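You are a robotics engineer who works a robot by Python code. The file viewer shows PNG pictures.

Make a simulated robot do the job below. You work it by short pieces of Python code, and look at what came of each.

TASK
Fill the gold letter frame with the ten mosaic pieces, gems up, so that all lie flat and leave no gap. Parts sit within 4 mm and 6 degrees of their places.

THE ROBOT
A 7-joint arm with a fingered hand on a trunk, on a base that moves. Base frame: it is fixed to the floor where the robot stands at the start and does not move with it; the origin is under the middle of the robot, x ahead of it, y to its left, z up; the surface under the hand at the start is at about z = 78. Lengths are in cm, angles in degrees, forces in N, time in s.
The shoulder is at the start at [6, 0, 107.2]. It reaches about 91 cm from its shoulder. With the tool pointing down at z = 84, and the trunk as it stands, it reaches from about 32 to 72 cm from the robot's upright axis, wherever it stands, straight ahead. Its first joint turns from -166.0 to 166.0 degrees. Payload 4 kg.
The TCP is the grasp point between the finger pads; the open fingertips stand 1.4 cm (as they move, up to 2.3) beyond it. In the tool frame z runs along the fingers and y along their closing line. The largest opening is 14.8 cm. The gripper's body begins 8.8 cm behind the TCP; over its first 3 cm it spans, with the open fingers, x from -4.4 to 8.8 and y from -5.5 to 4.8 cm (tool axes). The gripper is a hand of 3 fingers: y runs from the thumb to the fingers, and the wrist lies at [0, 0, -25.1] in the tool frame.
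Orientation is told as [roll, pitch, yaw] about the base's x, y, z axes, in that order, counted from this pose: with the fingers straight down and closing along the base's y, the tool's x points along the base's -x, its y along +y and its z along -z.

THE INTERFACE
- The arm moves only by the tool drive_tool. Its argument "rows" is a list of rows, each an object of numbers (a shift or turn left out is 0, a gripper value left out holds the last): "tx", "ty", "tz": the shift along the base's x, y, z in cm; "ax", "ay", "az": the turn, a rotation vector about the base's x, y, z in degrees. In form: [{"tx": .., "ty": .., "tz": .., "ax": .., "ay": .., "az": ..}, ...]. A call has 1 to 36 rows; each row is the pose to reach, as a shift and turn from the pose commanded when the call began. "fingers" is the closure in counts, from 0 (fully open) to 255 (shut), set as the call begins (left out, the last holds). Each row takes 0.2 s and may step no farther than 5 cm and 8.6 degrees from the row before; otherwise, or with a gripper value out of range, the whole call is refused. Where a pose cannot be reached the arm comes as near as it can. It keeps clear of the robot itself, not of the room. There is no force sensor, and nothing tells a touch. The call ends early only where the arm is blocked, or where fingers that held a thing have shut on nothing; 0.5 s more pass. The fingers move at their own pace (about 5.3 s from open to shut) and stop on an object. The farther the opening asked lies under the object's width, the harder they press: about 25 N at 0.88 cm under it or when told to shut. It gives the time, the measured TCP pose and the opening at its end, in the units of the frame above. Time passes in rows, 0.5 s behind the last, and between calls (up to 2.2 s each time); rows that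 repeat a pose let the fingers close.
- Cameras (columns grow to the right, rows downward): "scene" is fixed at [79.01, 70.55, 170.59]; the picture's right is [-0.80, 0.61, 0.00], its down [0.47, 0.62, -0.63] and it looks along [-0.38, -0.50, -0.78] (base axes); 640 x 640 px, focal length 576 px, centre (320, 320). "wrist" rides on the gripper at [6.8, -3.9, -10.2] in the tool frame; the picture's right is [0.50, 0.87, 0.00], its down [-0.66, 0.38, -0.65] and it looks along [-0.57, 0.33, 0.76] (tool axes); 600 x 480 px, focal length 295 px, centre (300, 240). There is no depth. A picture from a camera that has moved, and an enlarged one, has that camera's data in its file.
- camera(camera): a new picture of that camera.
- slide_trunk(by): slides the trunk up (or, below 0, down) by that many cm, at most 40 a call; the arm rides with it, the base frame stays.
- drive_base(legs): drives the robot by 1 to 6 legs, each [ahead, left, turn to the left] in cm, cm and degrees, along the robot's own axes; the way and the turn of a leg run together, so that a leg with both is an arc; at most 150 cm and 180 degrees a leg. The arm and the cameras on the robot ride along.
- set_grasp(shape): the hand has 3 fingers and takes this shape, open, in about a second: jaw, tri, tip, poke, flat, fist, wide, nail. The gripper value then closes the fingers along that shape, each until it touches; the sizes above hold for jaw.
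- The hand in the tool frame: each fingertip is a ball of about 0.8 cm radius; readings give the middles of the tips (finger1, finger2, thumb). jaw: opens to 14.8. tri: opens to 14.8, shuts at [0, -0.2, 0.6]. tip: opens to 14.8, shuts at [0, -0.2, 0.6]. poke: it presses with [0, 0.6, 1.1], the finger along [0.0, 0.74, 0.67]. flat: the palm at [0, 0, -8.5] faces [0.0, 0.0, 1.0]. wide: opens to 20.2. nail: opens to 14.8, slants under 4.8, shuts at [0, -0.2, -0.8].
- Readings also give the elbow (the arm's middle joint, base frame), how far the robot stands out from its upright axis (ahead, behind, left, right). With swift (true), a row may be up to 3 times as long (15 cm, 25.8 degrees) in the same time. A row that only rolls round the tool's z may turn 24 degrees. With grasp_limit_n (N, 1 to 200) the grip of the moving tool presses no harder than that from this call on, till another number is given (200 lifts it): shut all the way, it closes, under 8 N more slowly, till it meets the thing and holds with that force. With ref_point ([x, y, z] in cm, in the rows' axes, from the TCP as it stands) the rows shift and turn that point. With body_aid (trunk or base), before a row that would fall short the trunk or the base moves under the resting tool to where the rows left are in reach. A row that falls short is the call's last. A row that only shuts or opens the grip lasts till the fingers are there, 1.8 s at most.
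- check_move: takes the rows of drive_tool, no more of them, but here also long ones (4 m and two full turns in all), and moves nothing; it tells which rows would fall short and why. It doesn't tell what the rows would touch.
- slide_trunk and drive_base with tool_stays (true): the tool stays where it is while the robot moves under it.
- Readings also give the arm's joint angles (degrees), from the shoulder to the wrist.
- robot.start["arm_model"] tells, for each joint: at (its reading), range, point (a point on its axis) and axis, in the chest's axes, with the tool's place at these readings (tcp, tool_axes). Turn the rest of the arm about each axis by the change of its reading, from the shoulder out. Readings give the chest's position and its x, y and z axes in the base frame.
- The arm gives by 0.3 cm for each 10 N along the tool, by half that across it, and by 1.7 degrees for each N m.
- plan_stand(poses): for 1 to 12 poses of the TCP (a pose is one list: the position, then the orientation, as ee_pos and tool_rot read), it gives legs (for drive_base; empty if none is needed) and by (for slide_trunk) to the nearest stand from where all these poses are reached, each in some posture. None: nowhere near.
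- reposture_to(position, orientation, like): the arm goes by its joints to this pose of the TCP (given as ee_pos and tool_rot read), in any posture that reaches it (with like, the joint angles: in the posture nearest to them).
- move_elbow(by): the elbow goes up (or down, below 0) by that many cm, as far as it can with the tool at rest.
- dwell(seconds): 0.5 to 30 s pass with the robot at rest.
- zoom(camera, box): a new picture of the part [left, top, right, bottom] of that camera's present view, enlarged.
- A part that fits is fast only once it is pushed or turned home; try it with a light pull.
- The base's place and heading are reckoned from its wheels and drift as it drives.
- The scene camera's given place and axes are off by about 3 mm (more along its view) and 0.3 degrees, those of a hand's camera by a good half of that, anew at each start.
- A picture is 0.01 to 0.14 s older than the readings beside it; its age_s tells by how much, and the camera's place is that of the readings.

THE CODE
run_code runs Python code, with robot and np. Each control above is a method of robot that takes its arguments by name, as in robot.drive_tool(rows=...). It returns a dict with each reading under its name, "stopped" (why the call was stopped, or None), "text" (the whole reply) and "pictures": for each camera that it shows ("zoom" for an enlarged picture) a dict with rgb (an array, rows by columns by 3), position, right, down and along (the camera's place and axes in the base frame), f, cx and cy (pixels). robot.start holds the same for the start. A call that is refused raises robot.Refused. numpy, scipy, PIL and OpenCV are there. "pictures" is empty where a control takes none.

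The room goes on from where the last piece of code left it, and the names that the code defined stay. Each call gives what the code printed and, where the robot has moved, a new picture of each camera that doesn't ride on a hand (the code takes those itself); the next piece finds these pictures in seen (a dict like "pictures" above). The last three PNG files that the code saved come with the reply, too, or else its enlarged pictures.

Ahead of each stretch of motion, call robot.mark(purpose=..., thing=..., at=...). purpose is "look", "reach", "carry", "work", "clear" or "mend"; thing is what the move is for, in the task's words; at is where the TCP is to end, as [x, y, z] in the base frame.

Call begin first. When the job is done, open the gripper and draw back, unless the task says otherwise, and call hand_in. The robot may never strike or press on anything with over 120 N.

Request:
begin()

```text
The code runs in /workdir/runs/start0.
t: 0.0
ee_pos: [38.25, -10.26, 102.63]
tool_rot: [0.0, 0.0, 0.1]
width: 14.79
shape: jaw
fingertips: [[7.17, 4.15, 0.63], [-7.07, 4.13, 0.65], [0.01, -8.2, 0.64]]
joint angles: [13.9, 0.7, -3.6, 119.6, 0.0, 59.7, -107.5]
elbow: [10.09, -1.02, 140.74]
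trunk travel left (down, up): [-50.7, 8.3]
robot x, y, heading: [-0.05, 0.33, 0.1]
stands out: [46.5, 28.5, 33.8, 26.1]
chest position: [0.12, -0.1, 107.13]
chest axes: [[1.0, 0.0, 0.0], [0.0, 1.0, 0.0], [0.0, 0.0, 1.0]]
at 0 s; pictures: scene
```

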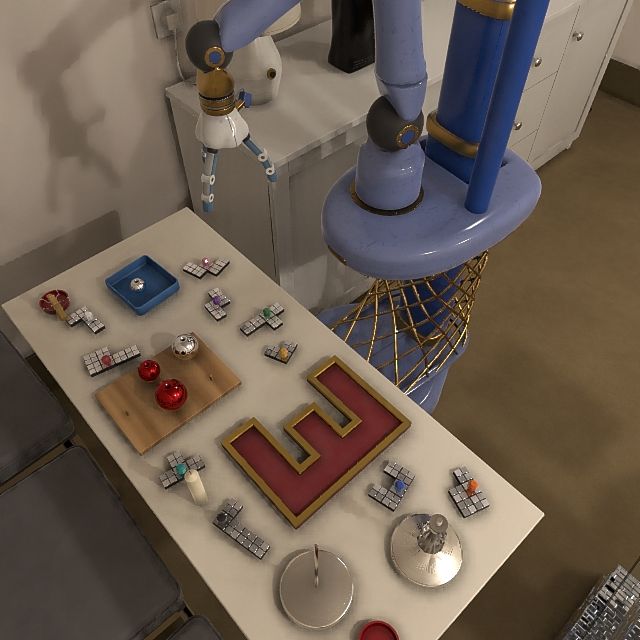

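```python
import numpy as np, cv2, json
from PIL import Image
print({k:v for k,v in robot.start.items() if k not in('pictures',)})
p=robot.start['pictures']['scene']
print({k:v for k,v in p.items() if k!='rgb'})
def save(n,a): Image.fromarray(a).save(n)
z=robot.zoom(camera='scene',box=[200,340,420,560])
print(z['text']); pz=z['pictures']['zoom']; print({k:v for k,v in pz.items() if k!='rgb'},pz['rgb'].shape)
save('a.png',pz['rgb'])
w=robot.camera(camera='wrist'); pw=w['pictures']['wrist']; print({k:v for k,v in pw.items() if k!='rgb'})
save('b.png',pw['rgb'])
```

```text
{'stopped': None, 'text': 't: 0.0\nee_pos: [38.25, -10.26, 102.63]\ntool_rot: [0.0, 0.0, 0.1]\nwidth: 14.79\nshape: jaw\nfingertips: [[7.17, 4.15, 0.63], [-7.07, 4.13, 0.65], [0.01, -8.2, 0.64]]\njoint angles: [13.9, 0.7, -3.6, 119.6, 0.0, 59.7, -107.5]\nelbow: [10.09, -1.02, 140.74]\ntrunk travel left (down, up): [-50.7, 8.3]\nrobot x, y, heading: [-0.05, 0.33, 0.1]\nstands out: [46.5, 28.5, 33.8, 26.1]\nchest position: [0.12, -0.1, 107.13]\nchest axes: [[1.0, 0.0, 0.0], [0.0, 1.0, 0.0], [0.0, 0.0, 1.0]]', 't': 0.0, 'ee_pos': [38.25, -10.26, 102.63], 'tool_rot': [0.0, 0.0, 0.1], 'width': 14.79, 'shape': 'jaw', 'fingertips': [[7.17, 4.15, 0.63], [-7.07, 4.13, 0.65], [0.01, -8.2, 0.64]], 'joint angles': [13.9, 0.7, -3.6, 119.6, 0.0, 59.7, -107.5], 'elbow': [10.09, -1.02, 140.74], 'trunk travel left (down, up)': [-50.7, 8.3], 'robot x, y, heading': [-0.05, 0.33, 0.1], 'stands out': [46.5, 28.5, 33.8, 26.1], 'chest position': [0.12, -0.1, 107.13], 'chest axes': [[1.0, 0.0, 0.0], [0.0, 1.0, 0.0], [0.0, 0.0, 1.0]], 'arm_model': {'at': [13.92, 0.72, -3.56, 119.6, 0.05, 59.69, -107.5], 'range': [[-164.0, 164.0], [-84.0, 118.0], [-147.0, 147.0], [2.0, 147.0], [-164.0, 164.0], [-115.0, 115.0], [-172.0, 172.0]],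 'point': [[6.0, 0.0, -16.17], [6.0, 0.0, 0.02], [6.12, -0.04, 10.12], [9.89, -1.2, 33.63], [20.17, -4.44, 31.56], [38.27, -10.15, 20.46], [38.27, -10.15, 13.46]], 'axis': [[0.0, 0.0, -1.0], [0.2406, 0.9706, 0.0], [0.0121, -0.003, 0.9999], [0.3003, 0.9538, -0.0007], [0.8233, -0.2596, -0.5047], [0.3007, 0.9537, 0.0], [0.0, 0.0, -1.0]], 'slides': [False, False, False, False, False, False, False], 'tcp': [38.27, -10.15, -4.61], 'tool_axes': [[-1.0, 0.0, 0.0], [0.0, 1.0, 0.0], [0.0, 0.0, -1.0]]}}
{'position': array([ 79.01,  70.55, 170.59]), 'right': array([-0.7955,  0.6059,  0.    ]), 'down': array([ 0.4723,  0.6201, -0.6264]), 'along': array([-0.3796, -0.4984, -0.7795]), 'f': 575.8, 'cx': 320.0, 'cy': 320.0, 'age_s': 0.062}
2.91 times; it has an f, cx and cy of its own
{'position': array([ 79.01,  70.55, 170.59]), 'right': array([-0.7955,  0.6059,  0.    ]), 'down': array([ 0.4723,  0.6201, -0.6264]), 'along': array([-0.3796, -0.4984, -0.7795]), 'f': 1675.1, 'cx': 349.1, 'cy': -58.2, 'age_s': 0.062} (640, 640, 3)
{'position': array([ 31.37, -14.14, 112.64]), 'right': array([-4.992e-01,  8.664e-01,  4.000e-04]), 'down': array([0.6558, 0.3775, 0.6537]), 'along': array([ 0.5663,  0.3267, -0.7567]), 'f': 295.2, 'cx': 300.0, 'cy': 240.0, 'age_s': 0.019}
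at 0 s; pictures: a.png, b.png
```

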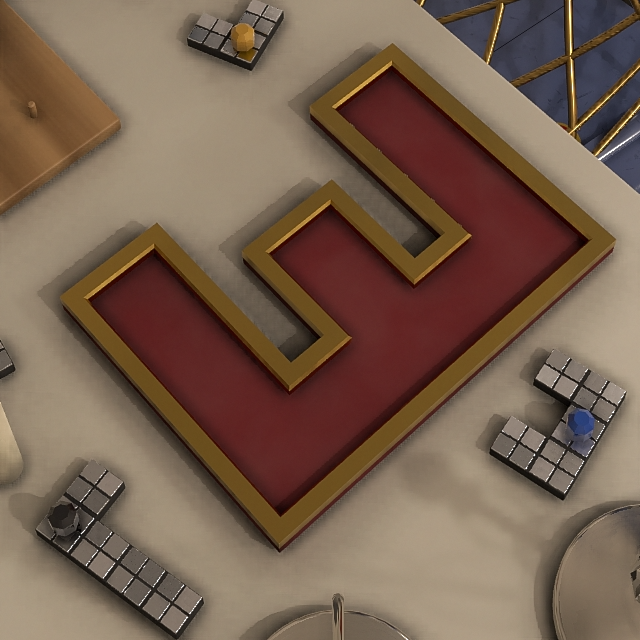

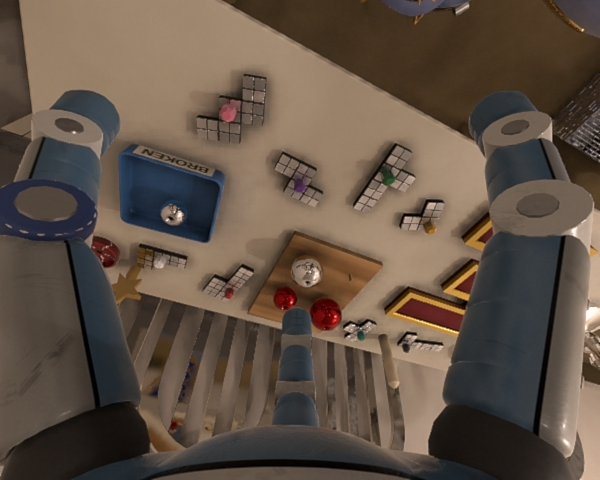

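```python
def proj(p,P):
    d=np.asarray(P,float)-p['position']
    zc=d@p['along']
    return np.stack([p['cx']+p['f']*(d@p['right'])/zc,p['cy']+p['f']*(d@p['down'])/zc],-1)
def ray(p,uv):
    uv=np.asarray(uv,float)
    return p['along']+((uv[...,0:1]-p['cx'])/p['f'])*p['right']+((uv[...,1:2]-p['cy'])/p['f'])*p['down']
def back(p,uv,z):
    r=ray(p,uv); t=(z-p['position'][2])/r[...,2:3]
    return p['position']+t*r
S0=robot.start['pictures']['scene']; W0=pw
def bigscene(x0=0,y0=180,x1=560,y1=640):
    # 6x mosaic
    K=6
    big=np.zeros((640*K,640*K,3),np.uint8)
    for yy in range(y0,y1,100):
        for xx in range(x0,x1,100):
            bx=min(xx,640-106);by=min(yy,640-106)
            q=robot.zoom(camera='scene',box=[bx,by,bx+106,by+106])['pictures']['zoom']
            s=S0['f']*K/q['f']
            M=np.array([[s,0,320*K-q['cx']*s+ (s-1)*0.5],[0,s,320*K-q['cy']*s+(s-1)*0.5]])
            wv=cv2.warpAffine(q['rgb'],M,(640*K,640*K),flags=cv2.INTER_CUBIC)
            m=cv2.warpAffine(np.ones((640,640),np.uint8),M,(640*K,640*K),flags=cv2.INTER_NEAREST)
            m=cv2.erode(m,np.ones((5,5),np.uint8))>0
            big[m]=wv[m]
    o=dict(S0); o.update(rgb=big,f=S0['f']*K,cx=320*K,cy=320*K)
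    return o
B0=bigscene()
def ortho(p,z,xr,yr,s):
    # image: row = x decreasing downward (x up), col = y decreasing to right
    xs=xr[1]-(np.arange(int((xr[1]-xr[0])*s))+.5)/s
    ys=yr[1]-(np.arange(int((yr[1]-yr[0])*s))+.5)/s
    X,Y=np.meshgrid(xs,ys,indexing='ij')
    uv=proj(p,np.stack([X,Y,np.full_like(X,z)],-1)).astype(np.float32)
    return cv2.remap(p['rgb'],uv[...,0]-.5,uv[...,1]-.5,cv2.INTER_CUBIC)
def grid(im,xr,yr,s,step=5):
    im=im.copy()
    for x in range(int(np.ceil(xr[0]/step)*step),int(xr[1])+1,step):
        r=int((xr[1]-x)*s); cv2.line(im,(0,r),(12,r),(0,255,0),1); cv2.putText(im,str(x),(14,r+4),0,.4,(0,255,0),1)
        for y in range(int(np.ceil(yr[0]/step)*step),int(yr[1])+1,step):
            c=int((yr[1]-y)*s); cv2.circle(im,(c,r),1,(0,255,0),-1)
    for y in range(int(np.ceil(yr[0]/step)*step),int(yr[1])+1,step):
        c=int((yr[1]-y)*s); cv2.line(im,(c,0),(c,12),(0,255,0),1); cv2.putText(im,str(y),(c-8,24),0,.4,(0,255,0),1)
    return im
xr=(25,90);yr=(-45,75)
save('a.png',grid(ortho(B0,79,xr,yr,14),xr,yr,14))
np.save('B0.npy',B0['rgb'])
```

```text
at 0 s; pictures: a.png
```

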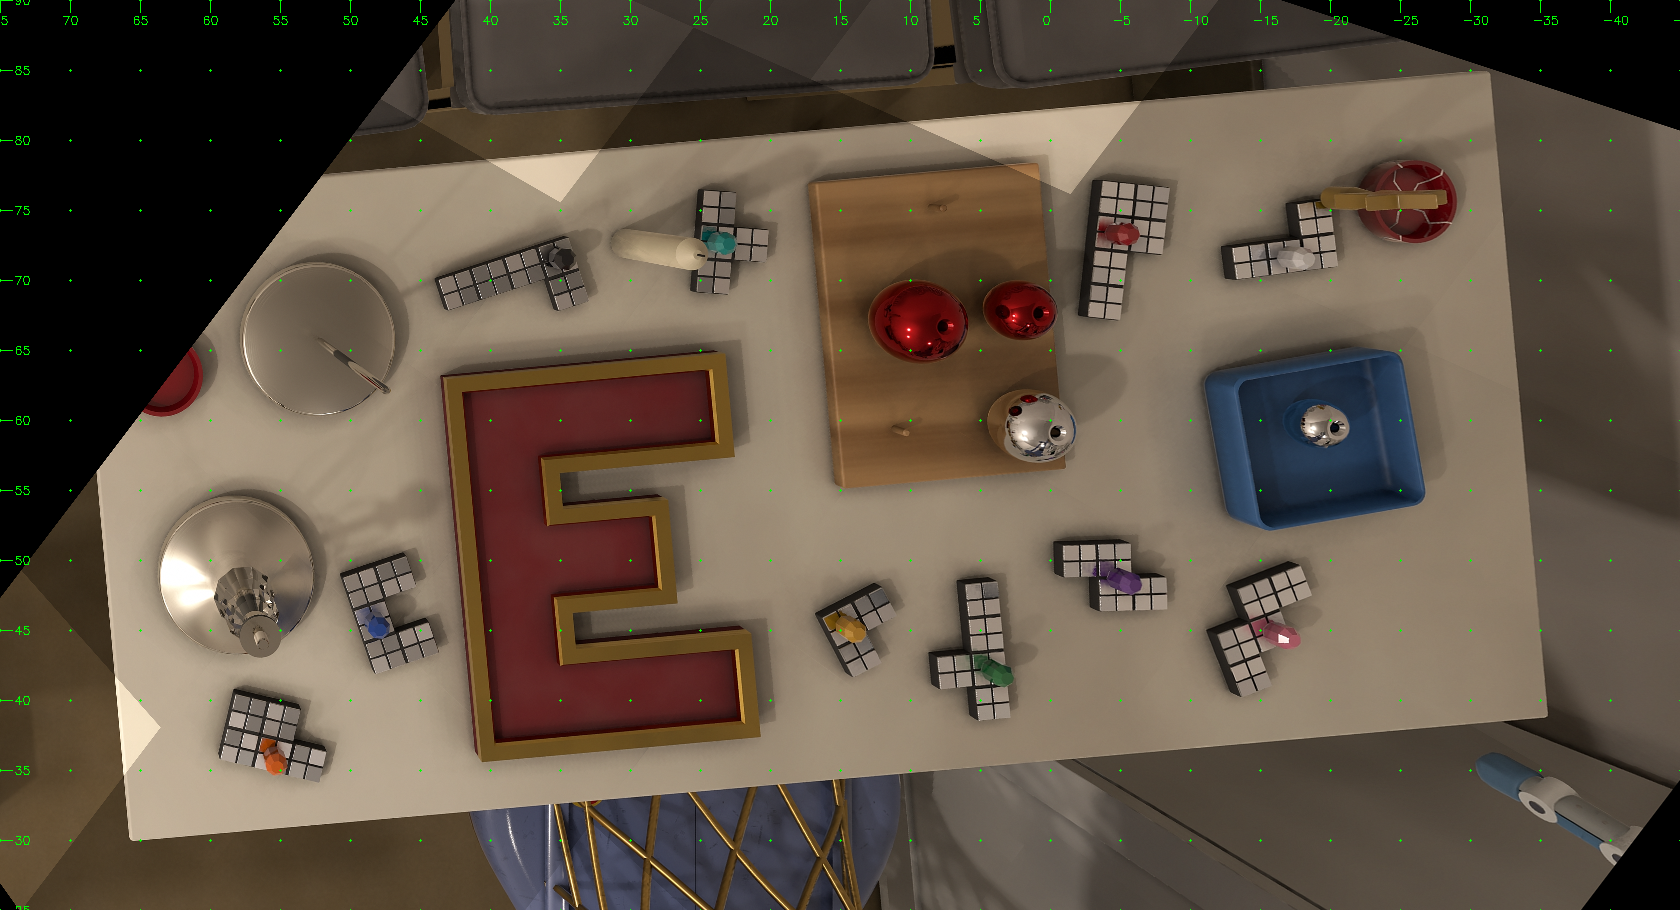

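```python
xr=(33,68);yr=(18,46)
save('a.png',grid(ortho(B0,79.3,xr,yr,36),xr,yr,36))
C={'black':(70.5,38),'teal':(72.5,23.5),'red':(72.5,-5),'white':(72.5,-17),'blue':(46,47),'orange':(37.5,55.5),'yellow':(45,14),'green':(44,5),'purple':(49,-4.5),'pink':(45,-15)}
ims=[];raw=[]
for k,(x,y) in C.items():
    ims.append(ortho(B0,79,(x-7,x+7),(y-7,y+7),28))
    u,v=proj(B0,[x,y,79]).astype(int)
    raw.append(cv2.resize(B0['rgb'][v-220:v+220,u-220:u+220],(392,392)))
save('b.png',np.vstack([np.hstack(ims[:5]),np.hstack(ims[5:])]))
save('c.png',np.vstack([np.hstack(raw[:5]),np.hstack(raw[5:])]))
```

```text
at 0 s; pictures: a.png, b.png, c.png
```

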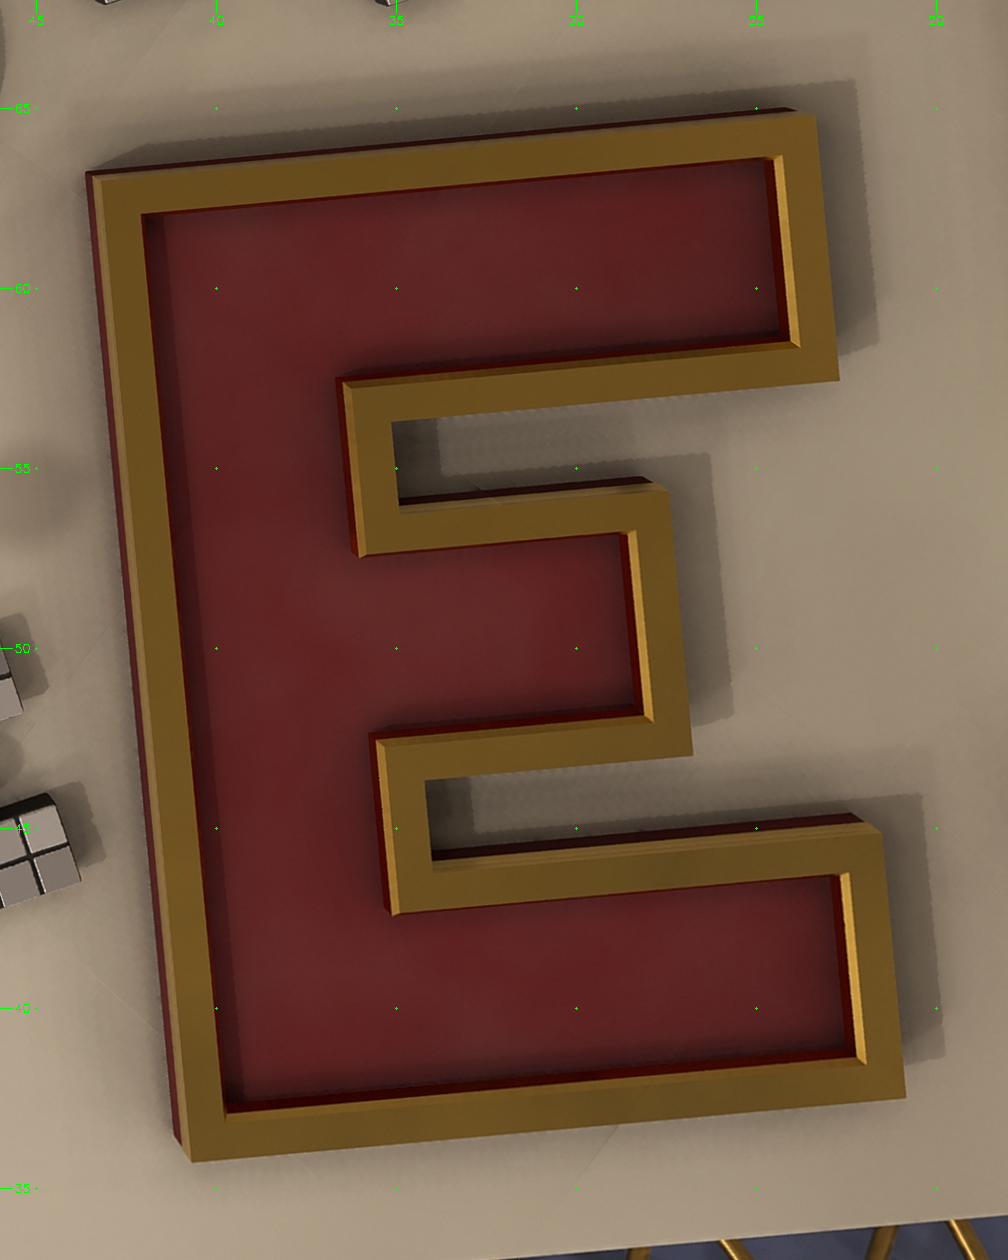

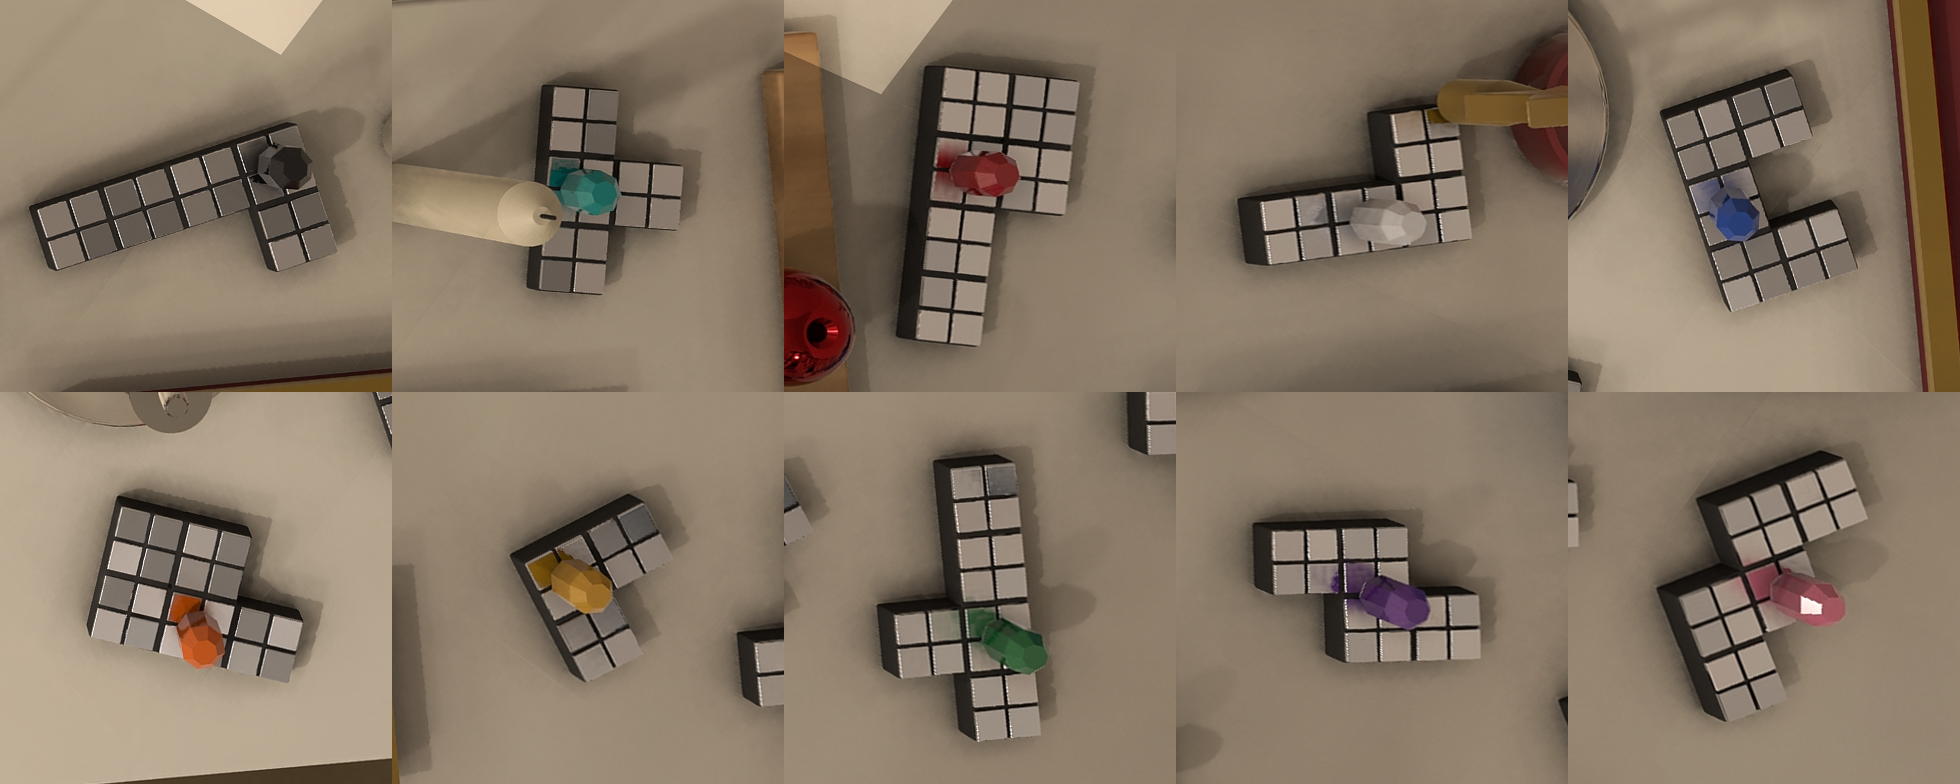

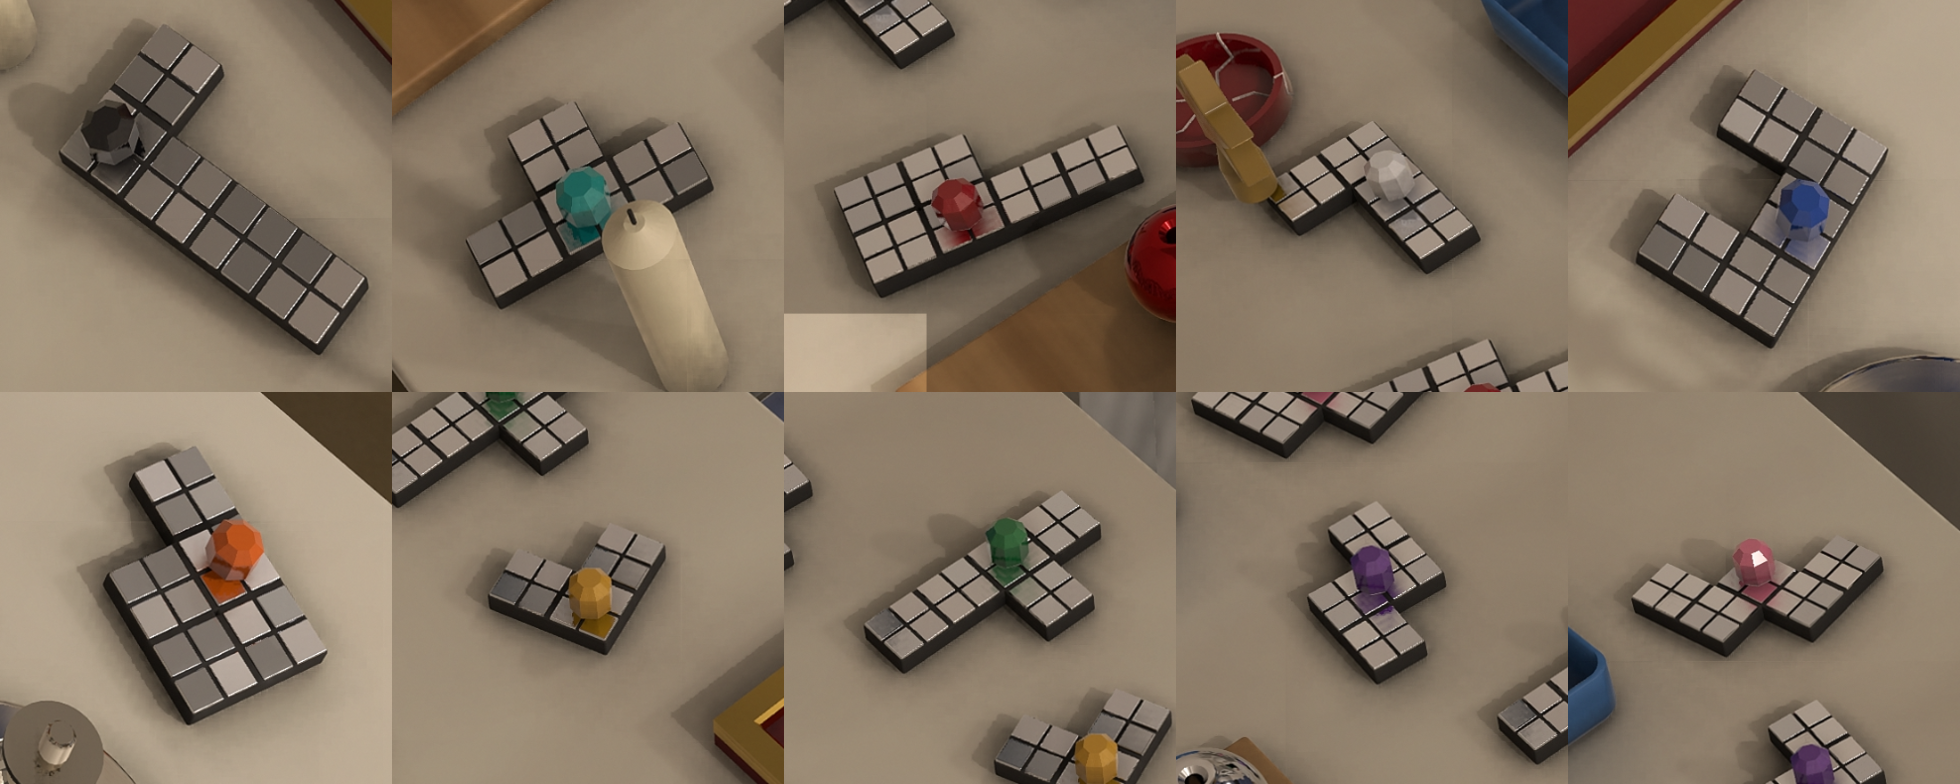

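```python
SH={'black':[(-3,0),(-2,0),(-1,0),(0,0),(0,-1)],
'teal':[(0,1),(0,0),(0,-1),(1,0)],
'red':[(0,1),(0,0),(0,-1),(0,-2),(1,1),(1,0)],
'white':[(-1,0),(0,0),(1,0),(1,1)],
'blue':[(0,1),(1,1),(0,0),(0,-1),(1,-1)],
'orange':[(-1,1),(0,1),(-1,0),(0,0),(1,0)],
'yellow':[(0,0),(1,0),(0,-1)],
'green':[(0,2),(0,1),(0,0),(0,-1),(-1,0)],
'purple':[(-1,0),(0,0),(0,-1),(1,-1)],
'pink':[(0,0),(0,1),(1,1),(-1,0),(-1,-1)]}
TH0={'black':18,'teal':-4,'red':-6,'white':7,'blue':18,'orange':-13,'yellow':28,'green':5,'purple':1,'pink':20}
FR={(i,j) for i in range(7) for j in range(10) if i<2 or j in(0,1,8,9) or (j in(4,5) and i<5)}
print(len(FR),sum(map(len,SH.values())))
def rotc(c,k):
    i,j=c
    for _ in range(k%4): i,j=-j,i
    return (i,j)
PL={}
for n,cs in SH.items():
    L=[];seenp=set()
    for k in range(4):
        r=[rotc(c,k) for c in cs]
        for (a,b) in FR:
            s=frozenset((a+i,b+j) for i,j in r)
            if s<=FR and s not in seenp: seenp.add(s);L.append((k,(a,b),s))
    PL[n]=L
sols=[]
def rec(free,left,cur):
    if not left: sols.append(dict(cur));return
    c=min(free,key=lambda t:(t[1]//2,-t[0],t[1]))
    for n in left:
        for pl in PL[n]:
            if c in pl[2] and pl[2]<=free:
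                cur[n]=pl; rec(free-pl[2],left-{n},cur); del cur[n]
rec(frozenset(FR),frozenset(SH),{})
print(len(sols))
for s in sols[:20]:
    g={c:n for n,pl in s.items() for c in pl[2]}
    for j in range(9,-1,-1): print(' '.join((g[(i,j)][:3].upper() if s[g[(i,j)]][1]==(i,j) else g[(i,j)][:3]) if (i,j) in g else '   ' for i in range(7)))
    print({n:(pl[0],pl[1]) for n,pl in s.items()});print()
```

```text
46 46
1
blu blu gre red red RED red
BLU gre GRE gre gre red red
blu blu                    
BLA bla                    
bla tea ora ORA ora        
bla TEA tea ora ora        
bla tea                    
whi pin                    
WHI pin PIN pur PUR yel YEL
whi whi pin pin pur pur yel
{'yellow': (3, (6, 1)), 'purple': (0, (4, 1)), 'pink': (1, (2, 1)), 'white': (3, (0, 1)), 'teal': (0, (1, 4)), 'black': (1, (0, 6)), 'orange': (2, (3, 5)), 'blue': (0, (0, 8)), 'red': (3, (5, 9)), 'green': (3, (2, 8))}
at 0 s; pictures: none, as the robot has not moved
```

```python
SOL=sols[0]
def crop(p,P,r,out=900):
    u,v=proj(p,P).astype(int)
    M=np.array([[out/(2*r),0,-(u-r)*out/(2*r)],[0,out/(2*r),-(v-r)*out/(2*r)]])
    return cv2.warpAffine(p['rgb'],M,(out,out),flags=cv2.INTER_CUBIC),(u-r,v-r,2*r/out)
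h=robot.zoom(camera='scene',box=[150,40,330,220])['pictures']['zoom']
h2=robot.zoom(camera='scene',box=[280,130,580,430])['pictures']['zoom']
save('a.png',np.hstack([h['rgb'],h2['rgb']]))
a,ia=crop(B0,[71,36,79],330);b,ib=crop(B0,[45,47,79],180)
print(ia,ib)
save('b.png',np.hstack([a,b]))
w1=robot.zoom(camera='wrist',box=[180,65,280,145])['pictures']['zoom']
w2=robot.zoom(camera='wrist',box=[335,305,455,401])['pictures']['zoom']
w3=robot.zoom(camera='wrist',box=[80,225,200,321])['pictures']['zoom']
print({k:v for k,v in w1.items() if k!='rgb'},w1['rgb'].shape)
save('c.png',np.hstack([w1['rgb'],w2['rgb'],w3['rgb']]))
```

```text
(np.int64(1041), np.int64(2802), 0.7333333333333333) (np.int64(2199), np.int64(2700), 0.4)
{'position': array([ 31.37, -14.14, 112.64]), 'right': array([-4.992e-01,  8.664e-01,  4.000e-04]), 'down': array([0.6558, 0.3775, 0.6537]), 'along': array([ 0.5663,  0.3267, -0.7567]), 'f': 1771.5, 'cx': 720.0, 'cy': 1050.0, 'age_s': 0.019} (480, 600, 3)
at 0 s; pictures: a.png, b.png, c.png
```

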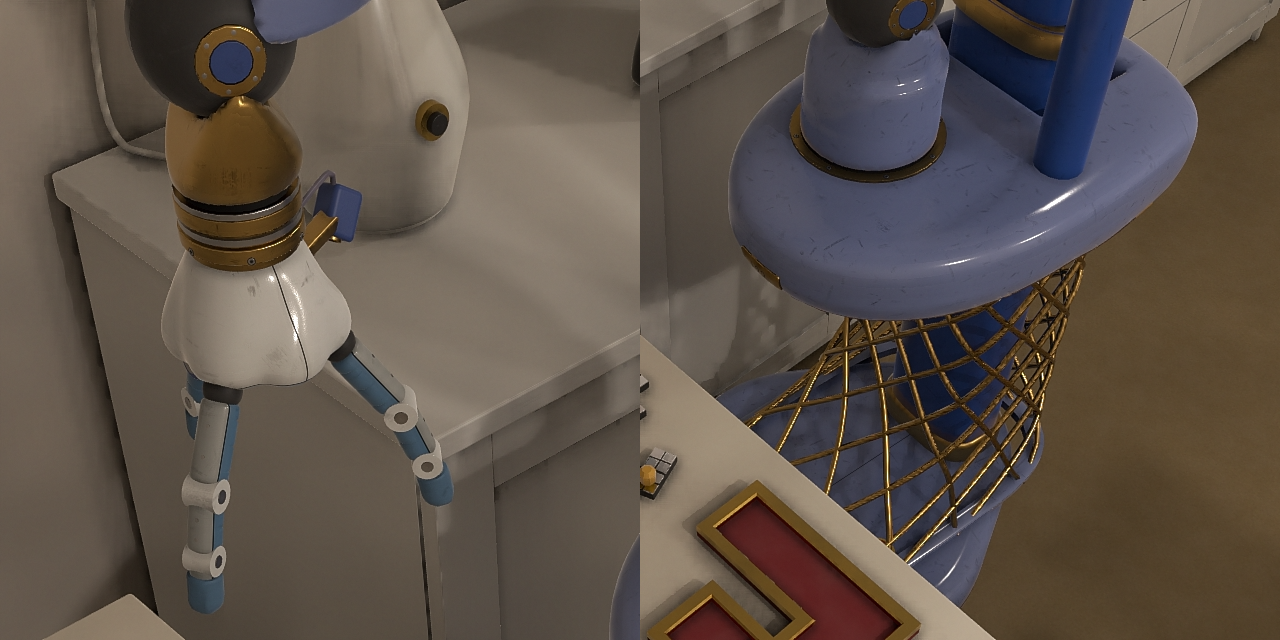

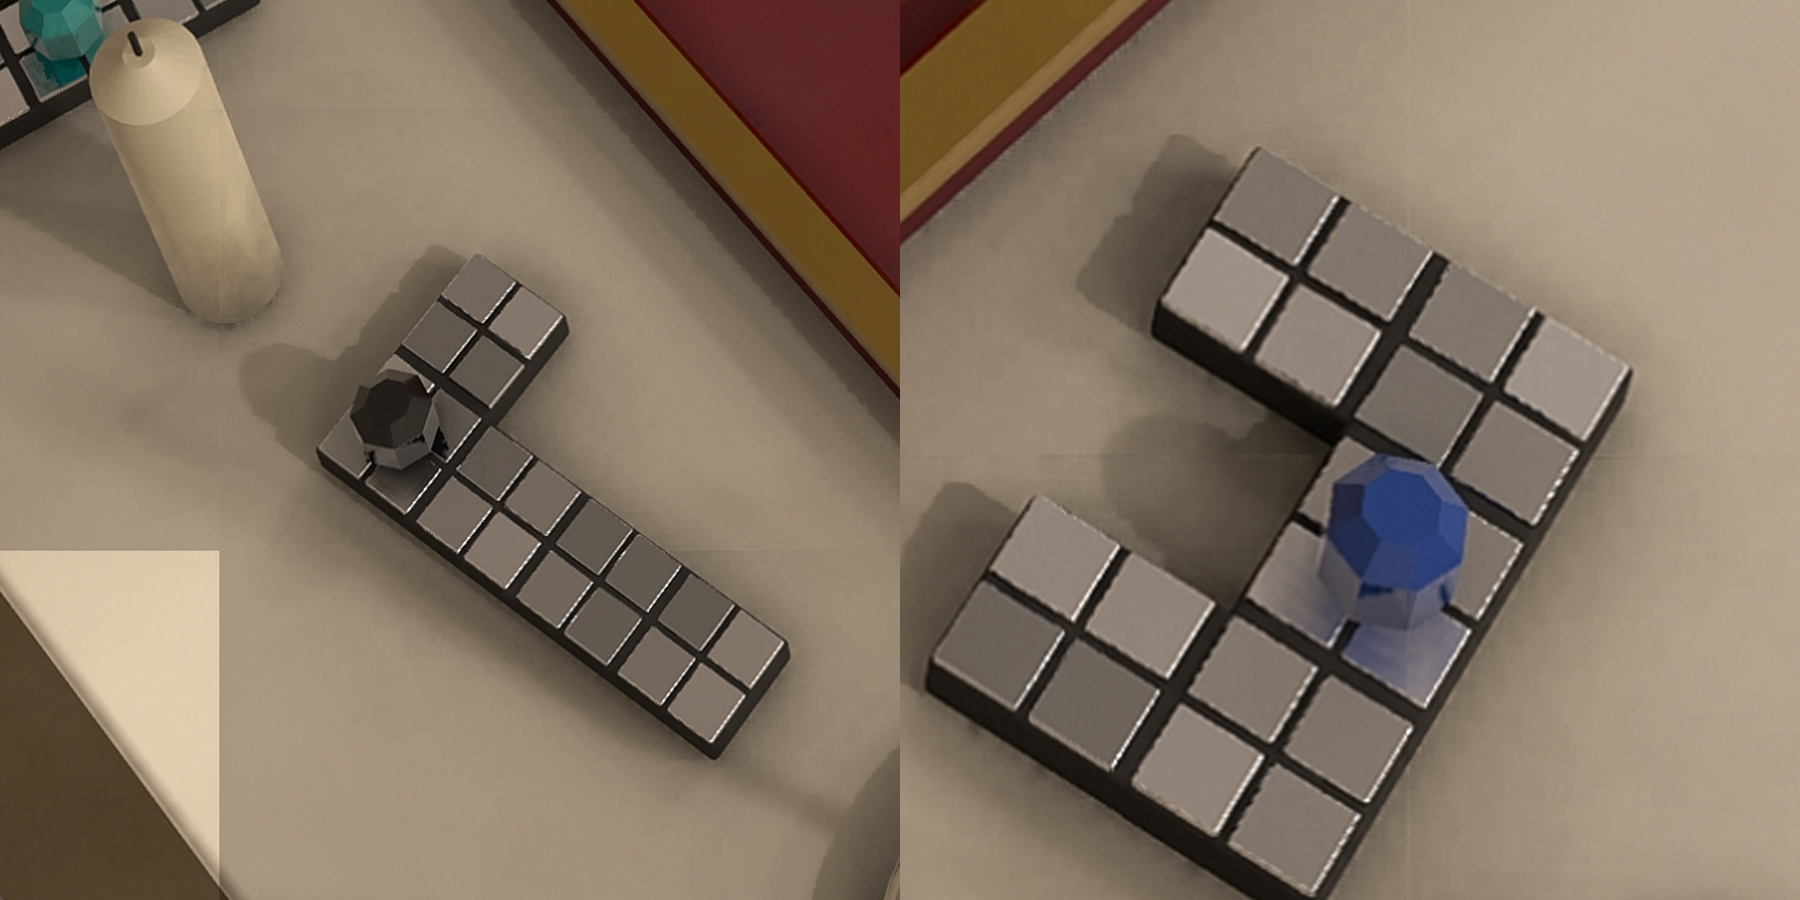

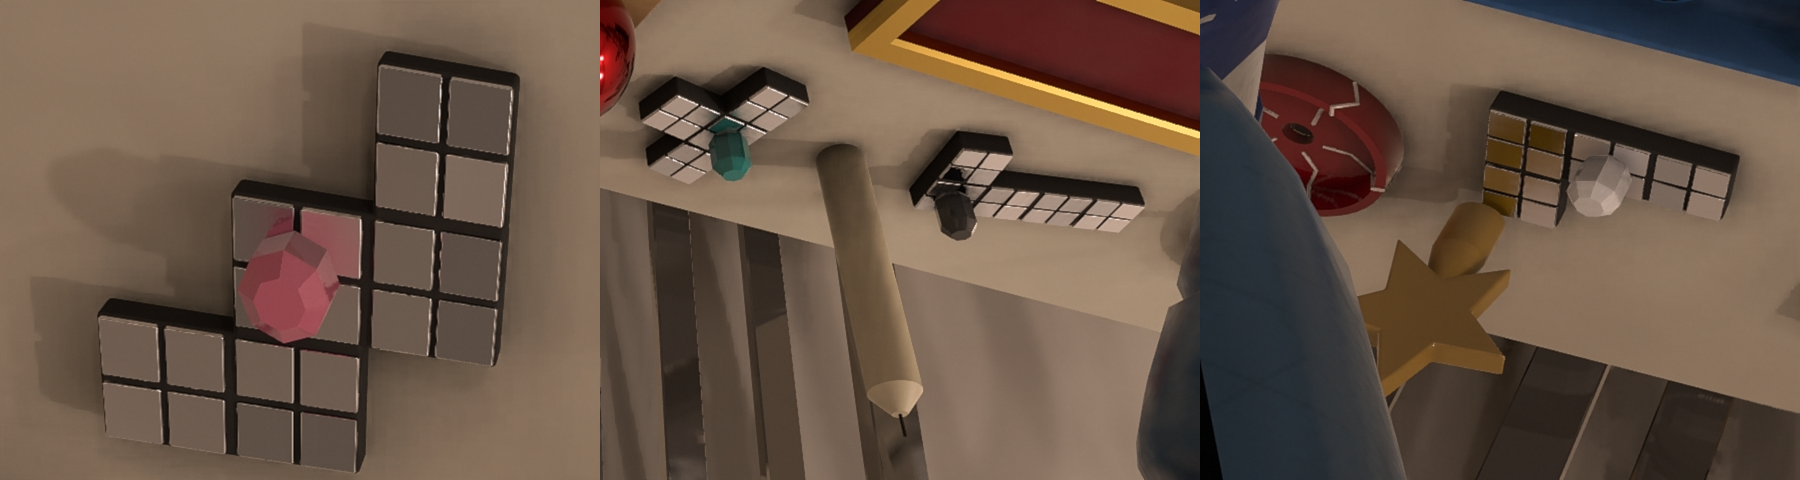

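```python
from scipy.optimize import least_squares, minimize
from scipy.spatial.transform import Rotation as Rot
from scipy.ndimage import map_coordinates, gaussian_filter, gaussian_filter1d
CELL=2.5
def Rz(a):
    a=np.radians(a);return np.array([[np.cos(a),-np.sin(a),0],[np.sin(a),np.cos(a),0],[0,0,1]])
def PR(th,tilt=(0,0)):   # piece axes (u,v,w) -> base
    return Rot.from_rotvec(np.radians([tilt[0],tilt[1],0])).as_matrix()@Rz(th-90)
def gray(p):
    if 'g' not in p: p['g']=p['rgb'].astype(np.float32).mean(2)
    return p['g']
def samp(p,P,img=None):
    uv=proj(p,P); g=gray(p) if img is None else img
    return map_coordinates(g,[uv[...,1]-.5,uv[...,0]-.5],order=1,cval=np.nan)
def segs(n):
    cs=set(SH[n]);L=[]
    o=0.585/2.5
    for (i,j) in cs:
        for s in(-o,o):
            L.append((i,j+s,1,0));L.append((i+s,j,0,1))
            if (i+1,j) in cs: L.append((i+.5,j+s,1,0))
            if (i,j+1) in cs: L.append((i+s,j+.5,0,1))
    return np.array(L,float)
def seg3(n,cell=None):
    s=segs(n);cell=cell or CELL
    c=np.c_[s[:,:2]*cell,np.zeros(len(s))];nr=np.c_[s[:,2:],np.zeros(len(s))];t=np.c_[-s[:,3],s[:,2],np.zeros(len(s))]
    return c,nr,t
def coarse(p,n,x,y,z,th,rx=1.0,rt=6,st=0.06,tilt=(0,0)):
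    c,nr,t=seg3(n)
    c3=np.concatenate([c+a*t for a in(-.3,0,.3)]);n3=np.tile(nr,(3,1))
    best=(-1e9,)
    d=np.arange(-rx,rx+1e-6,st);DX,DY=np.meshgrid(d,d,indexing='ij');O=np.stack([x+DX.ravel(),y+DY.ravel(),np.full(DX.size,z)],-1)
    for a in np.arange(th-rt,th+rt+.1,1.0):
        R=PR(a,tilt);P=O[:,None]+(c3@R.T)[None];N=n3@R.T
        m=samp(p,P);l=samp(p,P+.22*N);r=samp(p,P-.22*N)
        sc=np.nan_to_num(np.clip((np.minimum(l,r)-m)/(np.minimum(l,r)+m+10),-.1,.4)).mean(1)
        k=sc.argmax()
        if sc[k]>best[0]: best=(sc[k],O[k,0],O[k,1],a)
    return best
def measure(p,n,pos,R,cell=None,rng=.2):
    c,nr,t=seg3(n,cell);out=[]
    ds=np.arange(-.42,.4201,.01)
    for k in range(len(c)):
      for a0 in(-.2,.2):
        P=pos+(c[k]+ds[:,None,None]*nr[k]+(a0+np.linspace(-.17,.17,7))[None,:,None]*t[k])@R.T
        pr=samp(p,P).mean(1)
        if np.isnan(pr).any(): continue
        pr=gaussian_filter1d(pr,1.0)
        w=np.abs(ds)<=rng;i0=np.where(w)[0][pr[w].argmin()]
        if i0-17<3 or i0+17>len(ds)-3: continue
        l=np.median(pr[:i0-17]);r=np.median(pr[i0+17:]);lo=min(l,r)
        if pr[i0]>.72*lo or lo-pr[i0]<8: continue
        hl=(l+pr[i0])/2;hr=(r+pr[i0])/2
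        a=i0
        while a>0 and pr[a]<hl:a-=1
        b=i0
        while b<len(ds)-1 and pr[b]<hr:b+=1
        da=ds[a]+.01*(pr[a]-hl)/(pr[a]-pr[a+1]+1e-9);db=ds[b]-.01*(pr[b]-hr)/(pr[b]-pr[b-1]+1e-9)
        if db-da>.33 or db-da<.02: continue
        m=c[k]+a0*t[k]
        out.append((k,a0,proj(p,pos+(m+(da+db)/2*nr[k])@R.T),db-da))
    return out
def resid(p,n,ms,pos,R,cell=None):
    c,nr,t=seg3(n,cell)
    k=np.array([m[0] for m in ms]);uv=np.array([m[2] for m in ms])
    r=ray(p,uv)@R;o=(p['position']-pos)@R
    Q=o+r*(-o[2]/r[:,2:3])
    return ((Q-c[k])*nr[k]).sum(1)
def fitp(ps,n,x,y,z,th,freez=False,freetilt=False,freecell=False,tilt=(0,0),it=3):
    if isinstance(ps,dict): ps=[ps]
    v=np.array([x,y,z,th,tilt[0],tilt[1],CELL],float)
    fr=[0,1,3]+([2] if freez else [])+([4,5] if freetilt else [])+([6] if freecell else [])
    for _ in range(it):
        MS=[measure(p,n,v[:3],PR(v[3],v[4:6]),v[6]) for p in ps]
        def f(q):
            w=v.copy();w[fr]=q
            return np.concatenate([resid(p,n,ms,w[:3],PR(w[3],w[4:6]),w[6]) for p,ms in zip(ps,MS) if ms])
        r=least_squares(f,v[fr],loss='cauchy',f_scale=.015);v[fr]=r.x
    return v,len(r.fun),float(np.median(np.abs(r.fun)))
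G0={'black':(71.6,35.6),'teal':(72.7,23.9),'red':(73.3,-4.4),'white':(71.7,-16.5),'blue':(45.9,48.3),'orange':(36.6,55.8),'yellow':(45.6,14.7),'green':(42.3,4.5),'purple':(48.8,-4.4),'pink':(45,-15.5)}
PS={}
np.set_printoptions(precision=3,suppress=True,linewidth=150)
for n in SH:
    b=coarse(B0,n,*G0[n],79,TH0[n],rx=.6,rt=4)
    v,m,e=fitp(B0,n,b[1],b[2],79,b[3],freecell=True);PS[n]=v
    print(n,np.round(b,2),v,m,round(e,4))
b=coarse(w1,'pink',*PS['pink'][:2],79,PS['pink'][3],rx=1,rt=3);print(b)
print(fitp(w1,'pink',b[1],b[2],79,b[3],freecell=True))
def tri(obs):
    A=np.zeros((3,3));b=np.zeros(3)
    for p,uv in obs:
        r=ray(p,uv);r=r/np.linalg.norm(r);M=np.eye(3)-np.outer(r,r);A+=M;b+=M@p['position']
    X=np.linalg.solve(A,b)
    return X,[np.round(proj(p,X)-uv,1) for p,uv in obs]
f=lambda u,v:(ia[0]+u*ia[2],ia[1]+v*ia[2])
print('wick top',tri([(B0,f(132,34)),(w2,(305,435))]))
print('cone top',tri([(B0,f(138,54)),(w2,(300,412))]))
print('black gem top',tri([(B0,f(393,408)),(w2,(360,233))]))
print('black corner',tri([(B0,f(478,255)),(w2,(356,146))]))
```

```text
black [ 0.33 71.6  35.12 18.  ] [71.588 35.118 79.    18.027  0.     0.     2.495] 49 0.0024
teal [ 0.31 72.7  23.78 -4.  ] [72.69  23.795 79.    -4.367  0.     0.     2.495] 36 0.0039
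red [ 0.34 73.36 -4.52 -6.  ] [73.343 -4.551 79.    -6.256  0.     0.     2.498] 64 0.0038
white [  0.3   71.64 -16.8    7.  ] [ 71.621 -16.826  79.      7.347   0.      0.      2.503] 35 0.0051
blue [ 0.35 45.66 48.24 19.  ] [45.628 48.244 79.    18.87   0.     0.     2.494] 51 0.0035
orange [  0.35  36.    55.5  -14.  ] [ 36.006  55.466  79.    -13.376   0.      0.      2.491] 54 0.0034
yellow [ 0.28 45.36 14.7  27.  ] [45.337 14.677 79.    27.358  0.     0.     2.492] 25 0.0032
green [ 0.34 42.18  4.32  5.  ] [42.222  4.296 79.     5.487  0.     0.     2.495] 49 0.005
purple [ 0.14 48.74 -4.7   1.  ] [48.731 -4.681 79.     1.776  0.     0.     2.51 ] 17 0.0039
pink [  0.35  44.88 -15.8   21.  ] [ 44.873 -15.831  79.     21.09    0.      0.      2.5  ] 50 0.0045
(np.float32(0.35003808), np.float64(44.23269942322774), np.float64(-15.630907195996235), np.float64(21.089539563486948))
(array([ 44.193, -15.601,  79.   ,  20.936,   0.   ,   0.   ,   2.495]), 50, 0.0018229101488813626)
wick top (array([72.404, 30.05 , 89.507]), [array([6.6, 0.3]), array([-4. ,  1.6])])
cone top (array([72.423, 30.059, 88.674]), [array([7.5, 0.4]), array([-4.5,  1.9])])
black gem top (array([71.466, 35.263, 80.485]), [array([ 4.9, -0.3]), array([-2.9,  1. ])])
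black corner (array([68.396, 32.887, 78.659]), [array([ 2.7, -0.4]), array([-1.7,  0.6])])
at 0 s; pictures: none, as the robot has not moved
```

```python
b=coarse(B0,'purple',50,-4.6,79,1,rx=.6,rt=4);PS['purple'],m,e=fitp(B0,'purple',b[1],b[2],79,b[3],freecell=True);print(b,PS['purple'],m,e)
GEM={n:np.zeros(3) for n in SH};GEM['purple']=np.array([0,-1.25,0])
vp=fitp(w1,'pink',44.19,-15.6,79,20.9,freez=True)[0];print(vp)
def gemlines(pos,R,prof,ph=0):
    a=np.radians(ph+45*np.arange(9));L=[]
    rings=[pos+np.c_[r*np.cos(a),r*np.sin(a),np.full(9,h)]@R.T for r,h in prof]
    L+=rings
    for k in range(8): L.append(np.array([rg[k] for rg in rings]))
    return L
def view(p,P,r,lines=(),out=600,col=(0,255,0)):
    im,(u0,v0,s)=crop(p,P,r,out);im=im.copy()
    for L in lines:
        uv=((proj(p,L)-.5-[u0,v0])/s*16).astype(np.int32)
        cv2.polylines(im,[uv],False,col,1,cv2.LINE_AA,4)
    return im
prof=[(.6,0),(.85,.4),(.85,1.4),(.48,1.8)]
R=PR(vp[3])
ims=[view(w1,vp[:3]+[0,0,1],90),view(w1,vp[:3]+[0,0,1],90,gemlines(vp[:3],R,prof))]
r2=[]
for n in('pink','purple'):
    v=PS[n];R=PR(v[3]);g=v[:3]+R@GEM[n]
    r2+=[view(B0,g+[0,0,1],45),view(B0,g+[0,0,1],45,gemlines(g,R,prof))]
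save('a.png',np.vstack([np.hstack([ims[0],r2[0],r2[2]]),np.hstack([ims[1],r2[1],r2[3]])]))
ims=[]
for n in SH:
    v=PS[n];R=PR(v[3]);g=v[:3]+R@GEM[n]
    ims.append(view(B0,g+[0,0,1],55,gemlines(g,R,prof)[2:4],out=380))
save('b.png',np.vstack([np.hstack(ims[:5]),np.hstack(ims[5:])]))
a,ia=crop(B0,[75,-20,81],200,700);print(ia)
b,ib=crop(B0,[57,54,85],620,700);print(ib)
save('c.png',np.hstack([a,b]))
```

```text
(np.float32(0.3277458), np.float64(50.0), np.float64(-4.66), np.float64(2.0)) [49.983 -4.646 79.     1.699  0.     0.     2.507] 37 0.002894999535556053
[ 44.218 -15.604  78.935  20.936   0.      0.      2.5  ]
(np.int64(187), np.int64(1662), 0.5714285714285714)
(np.int64(1610), np.int64(2666), 1.7714285714285714)
at 0 s; pictures: a.png, b.png, c.png
```

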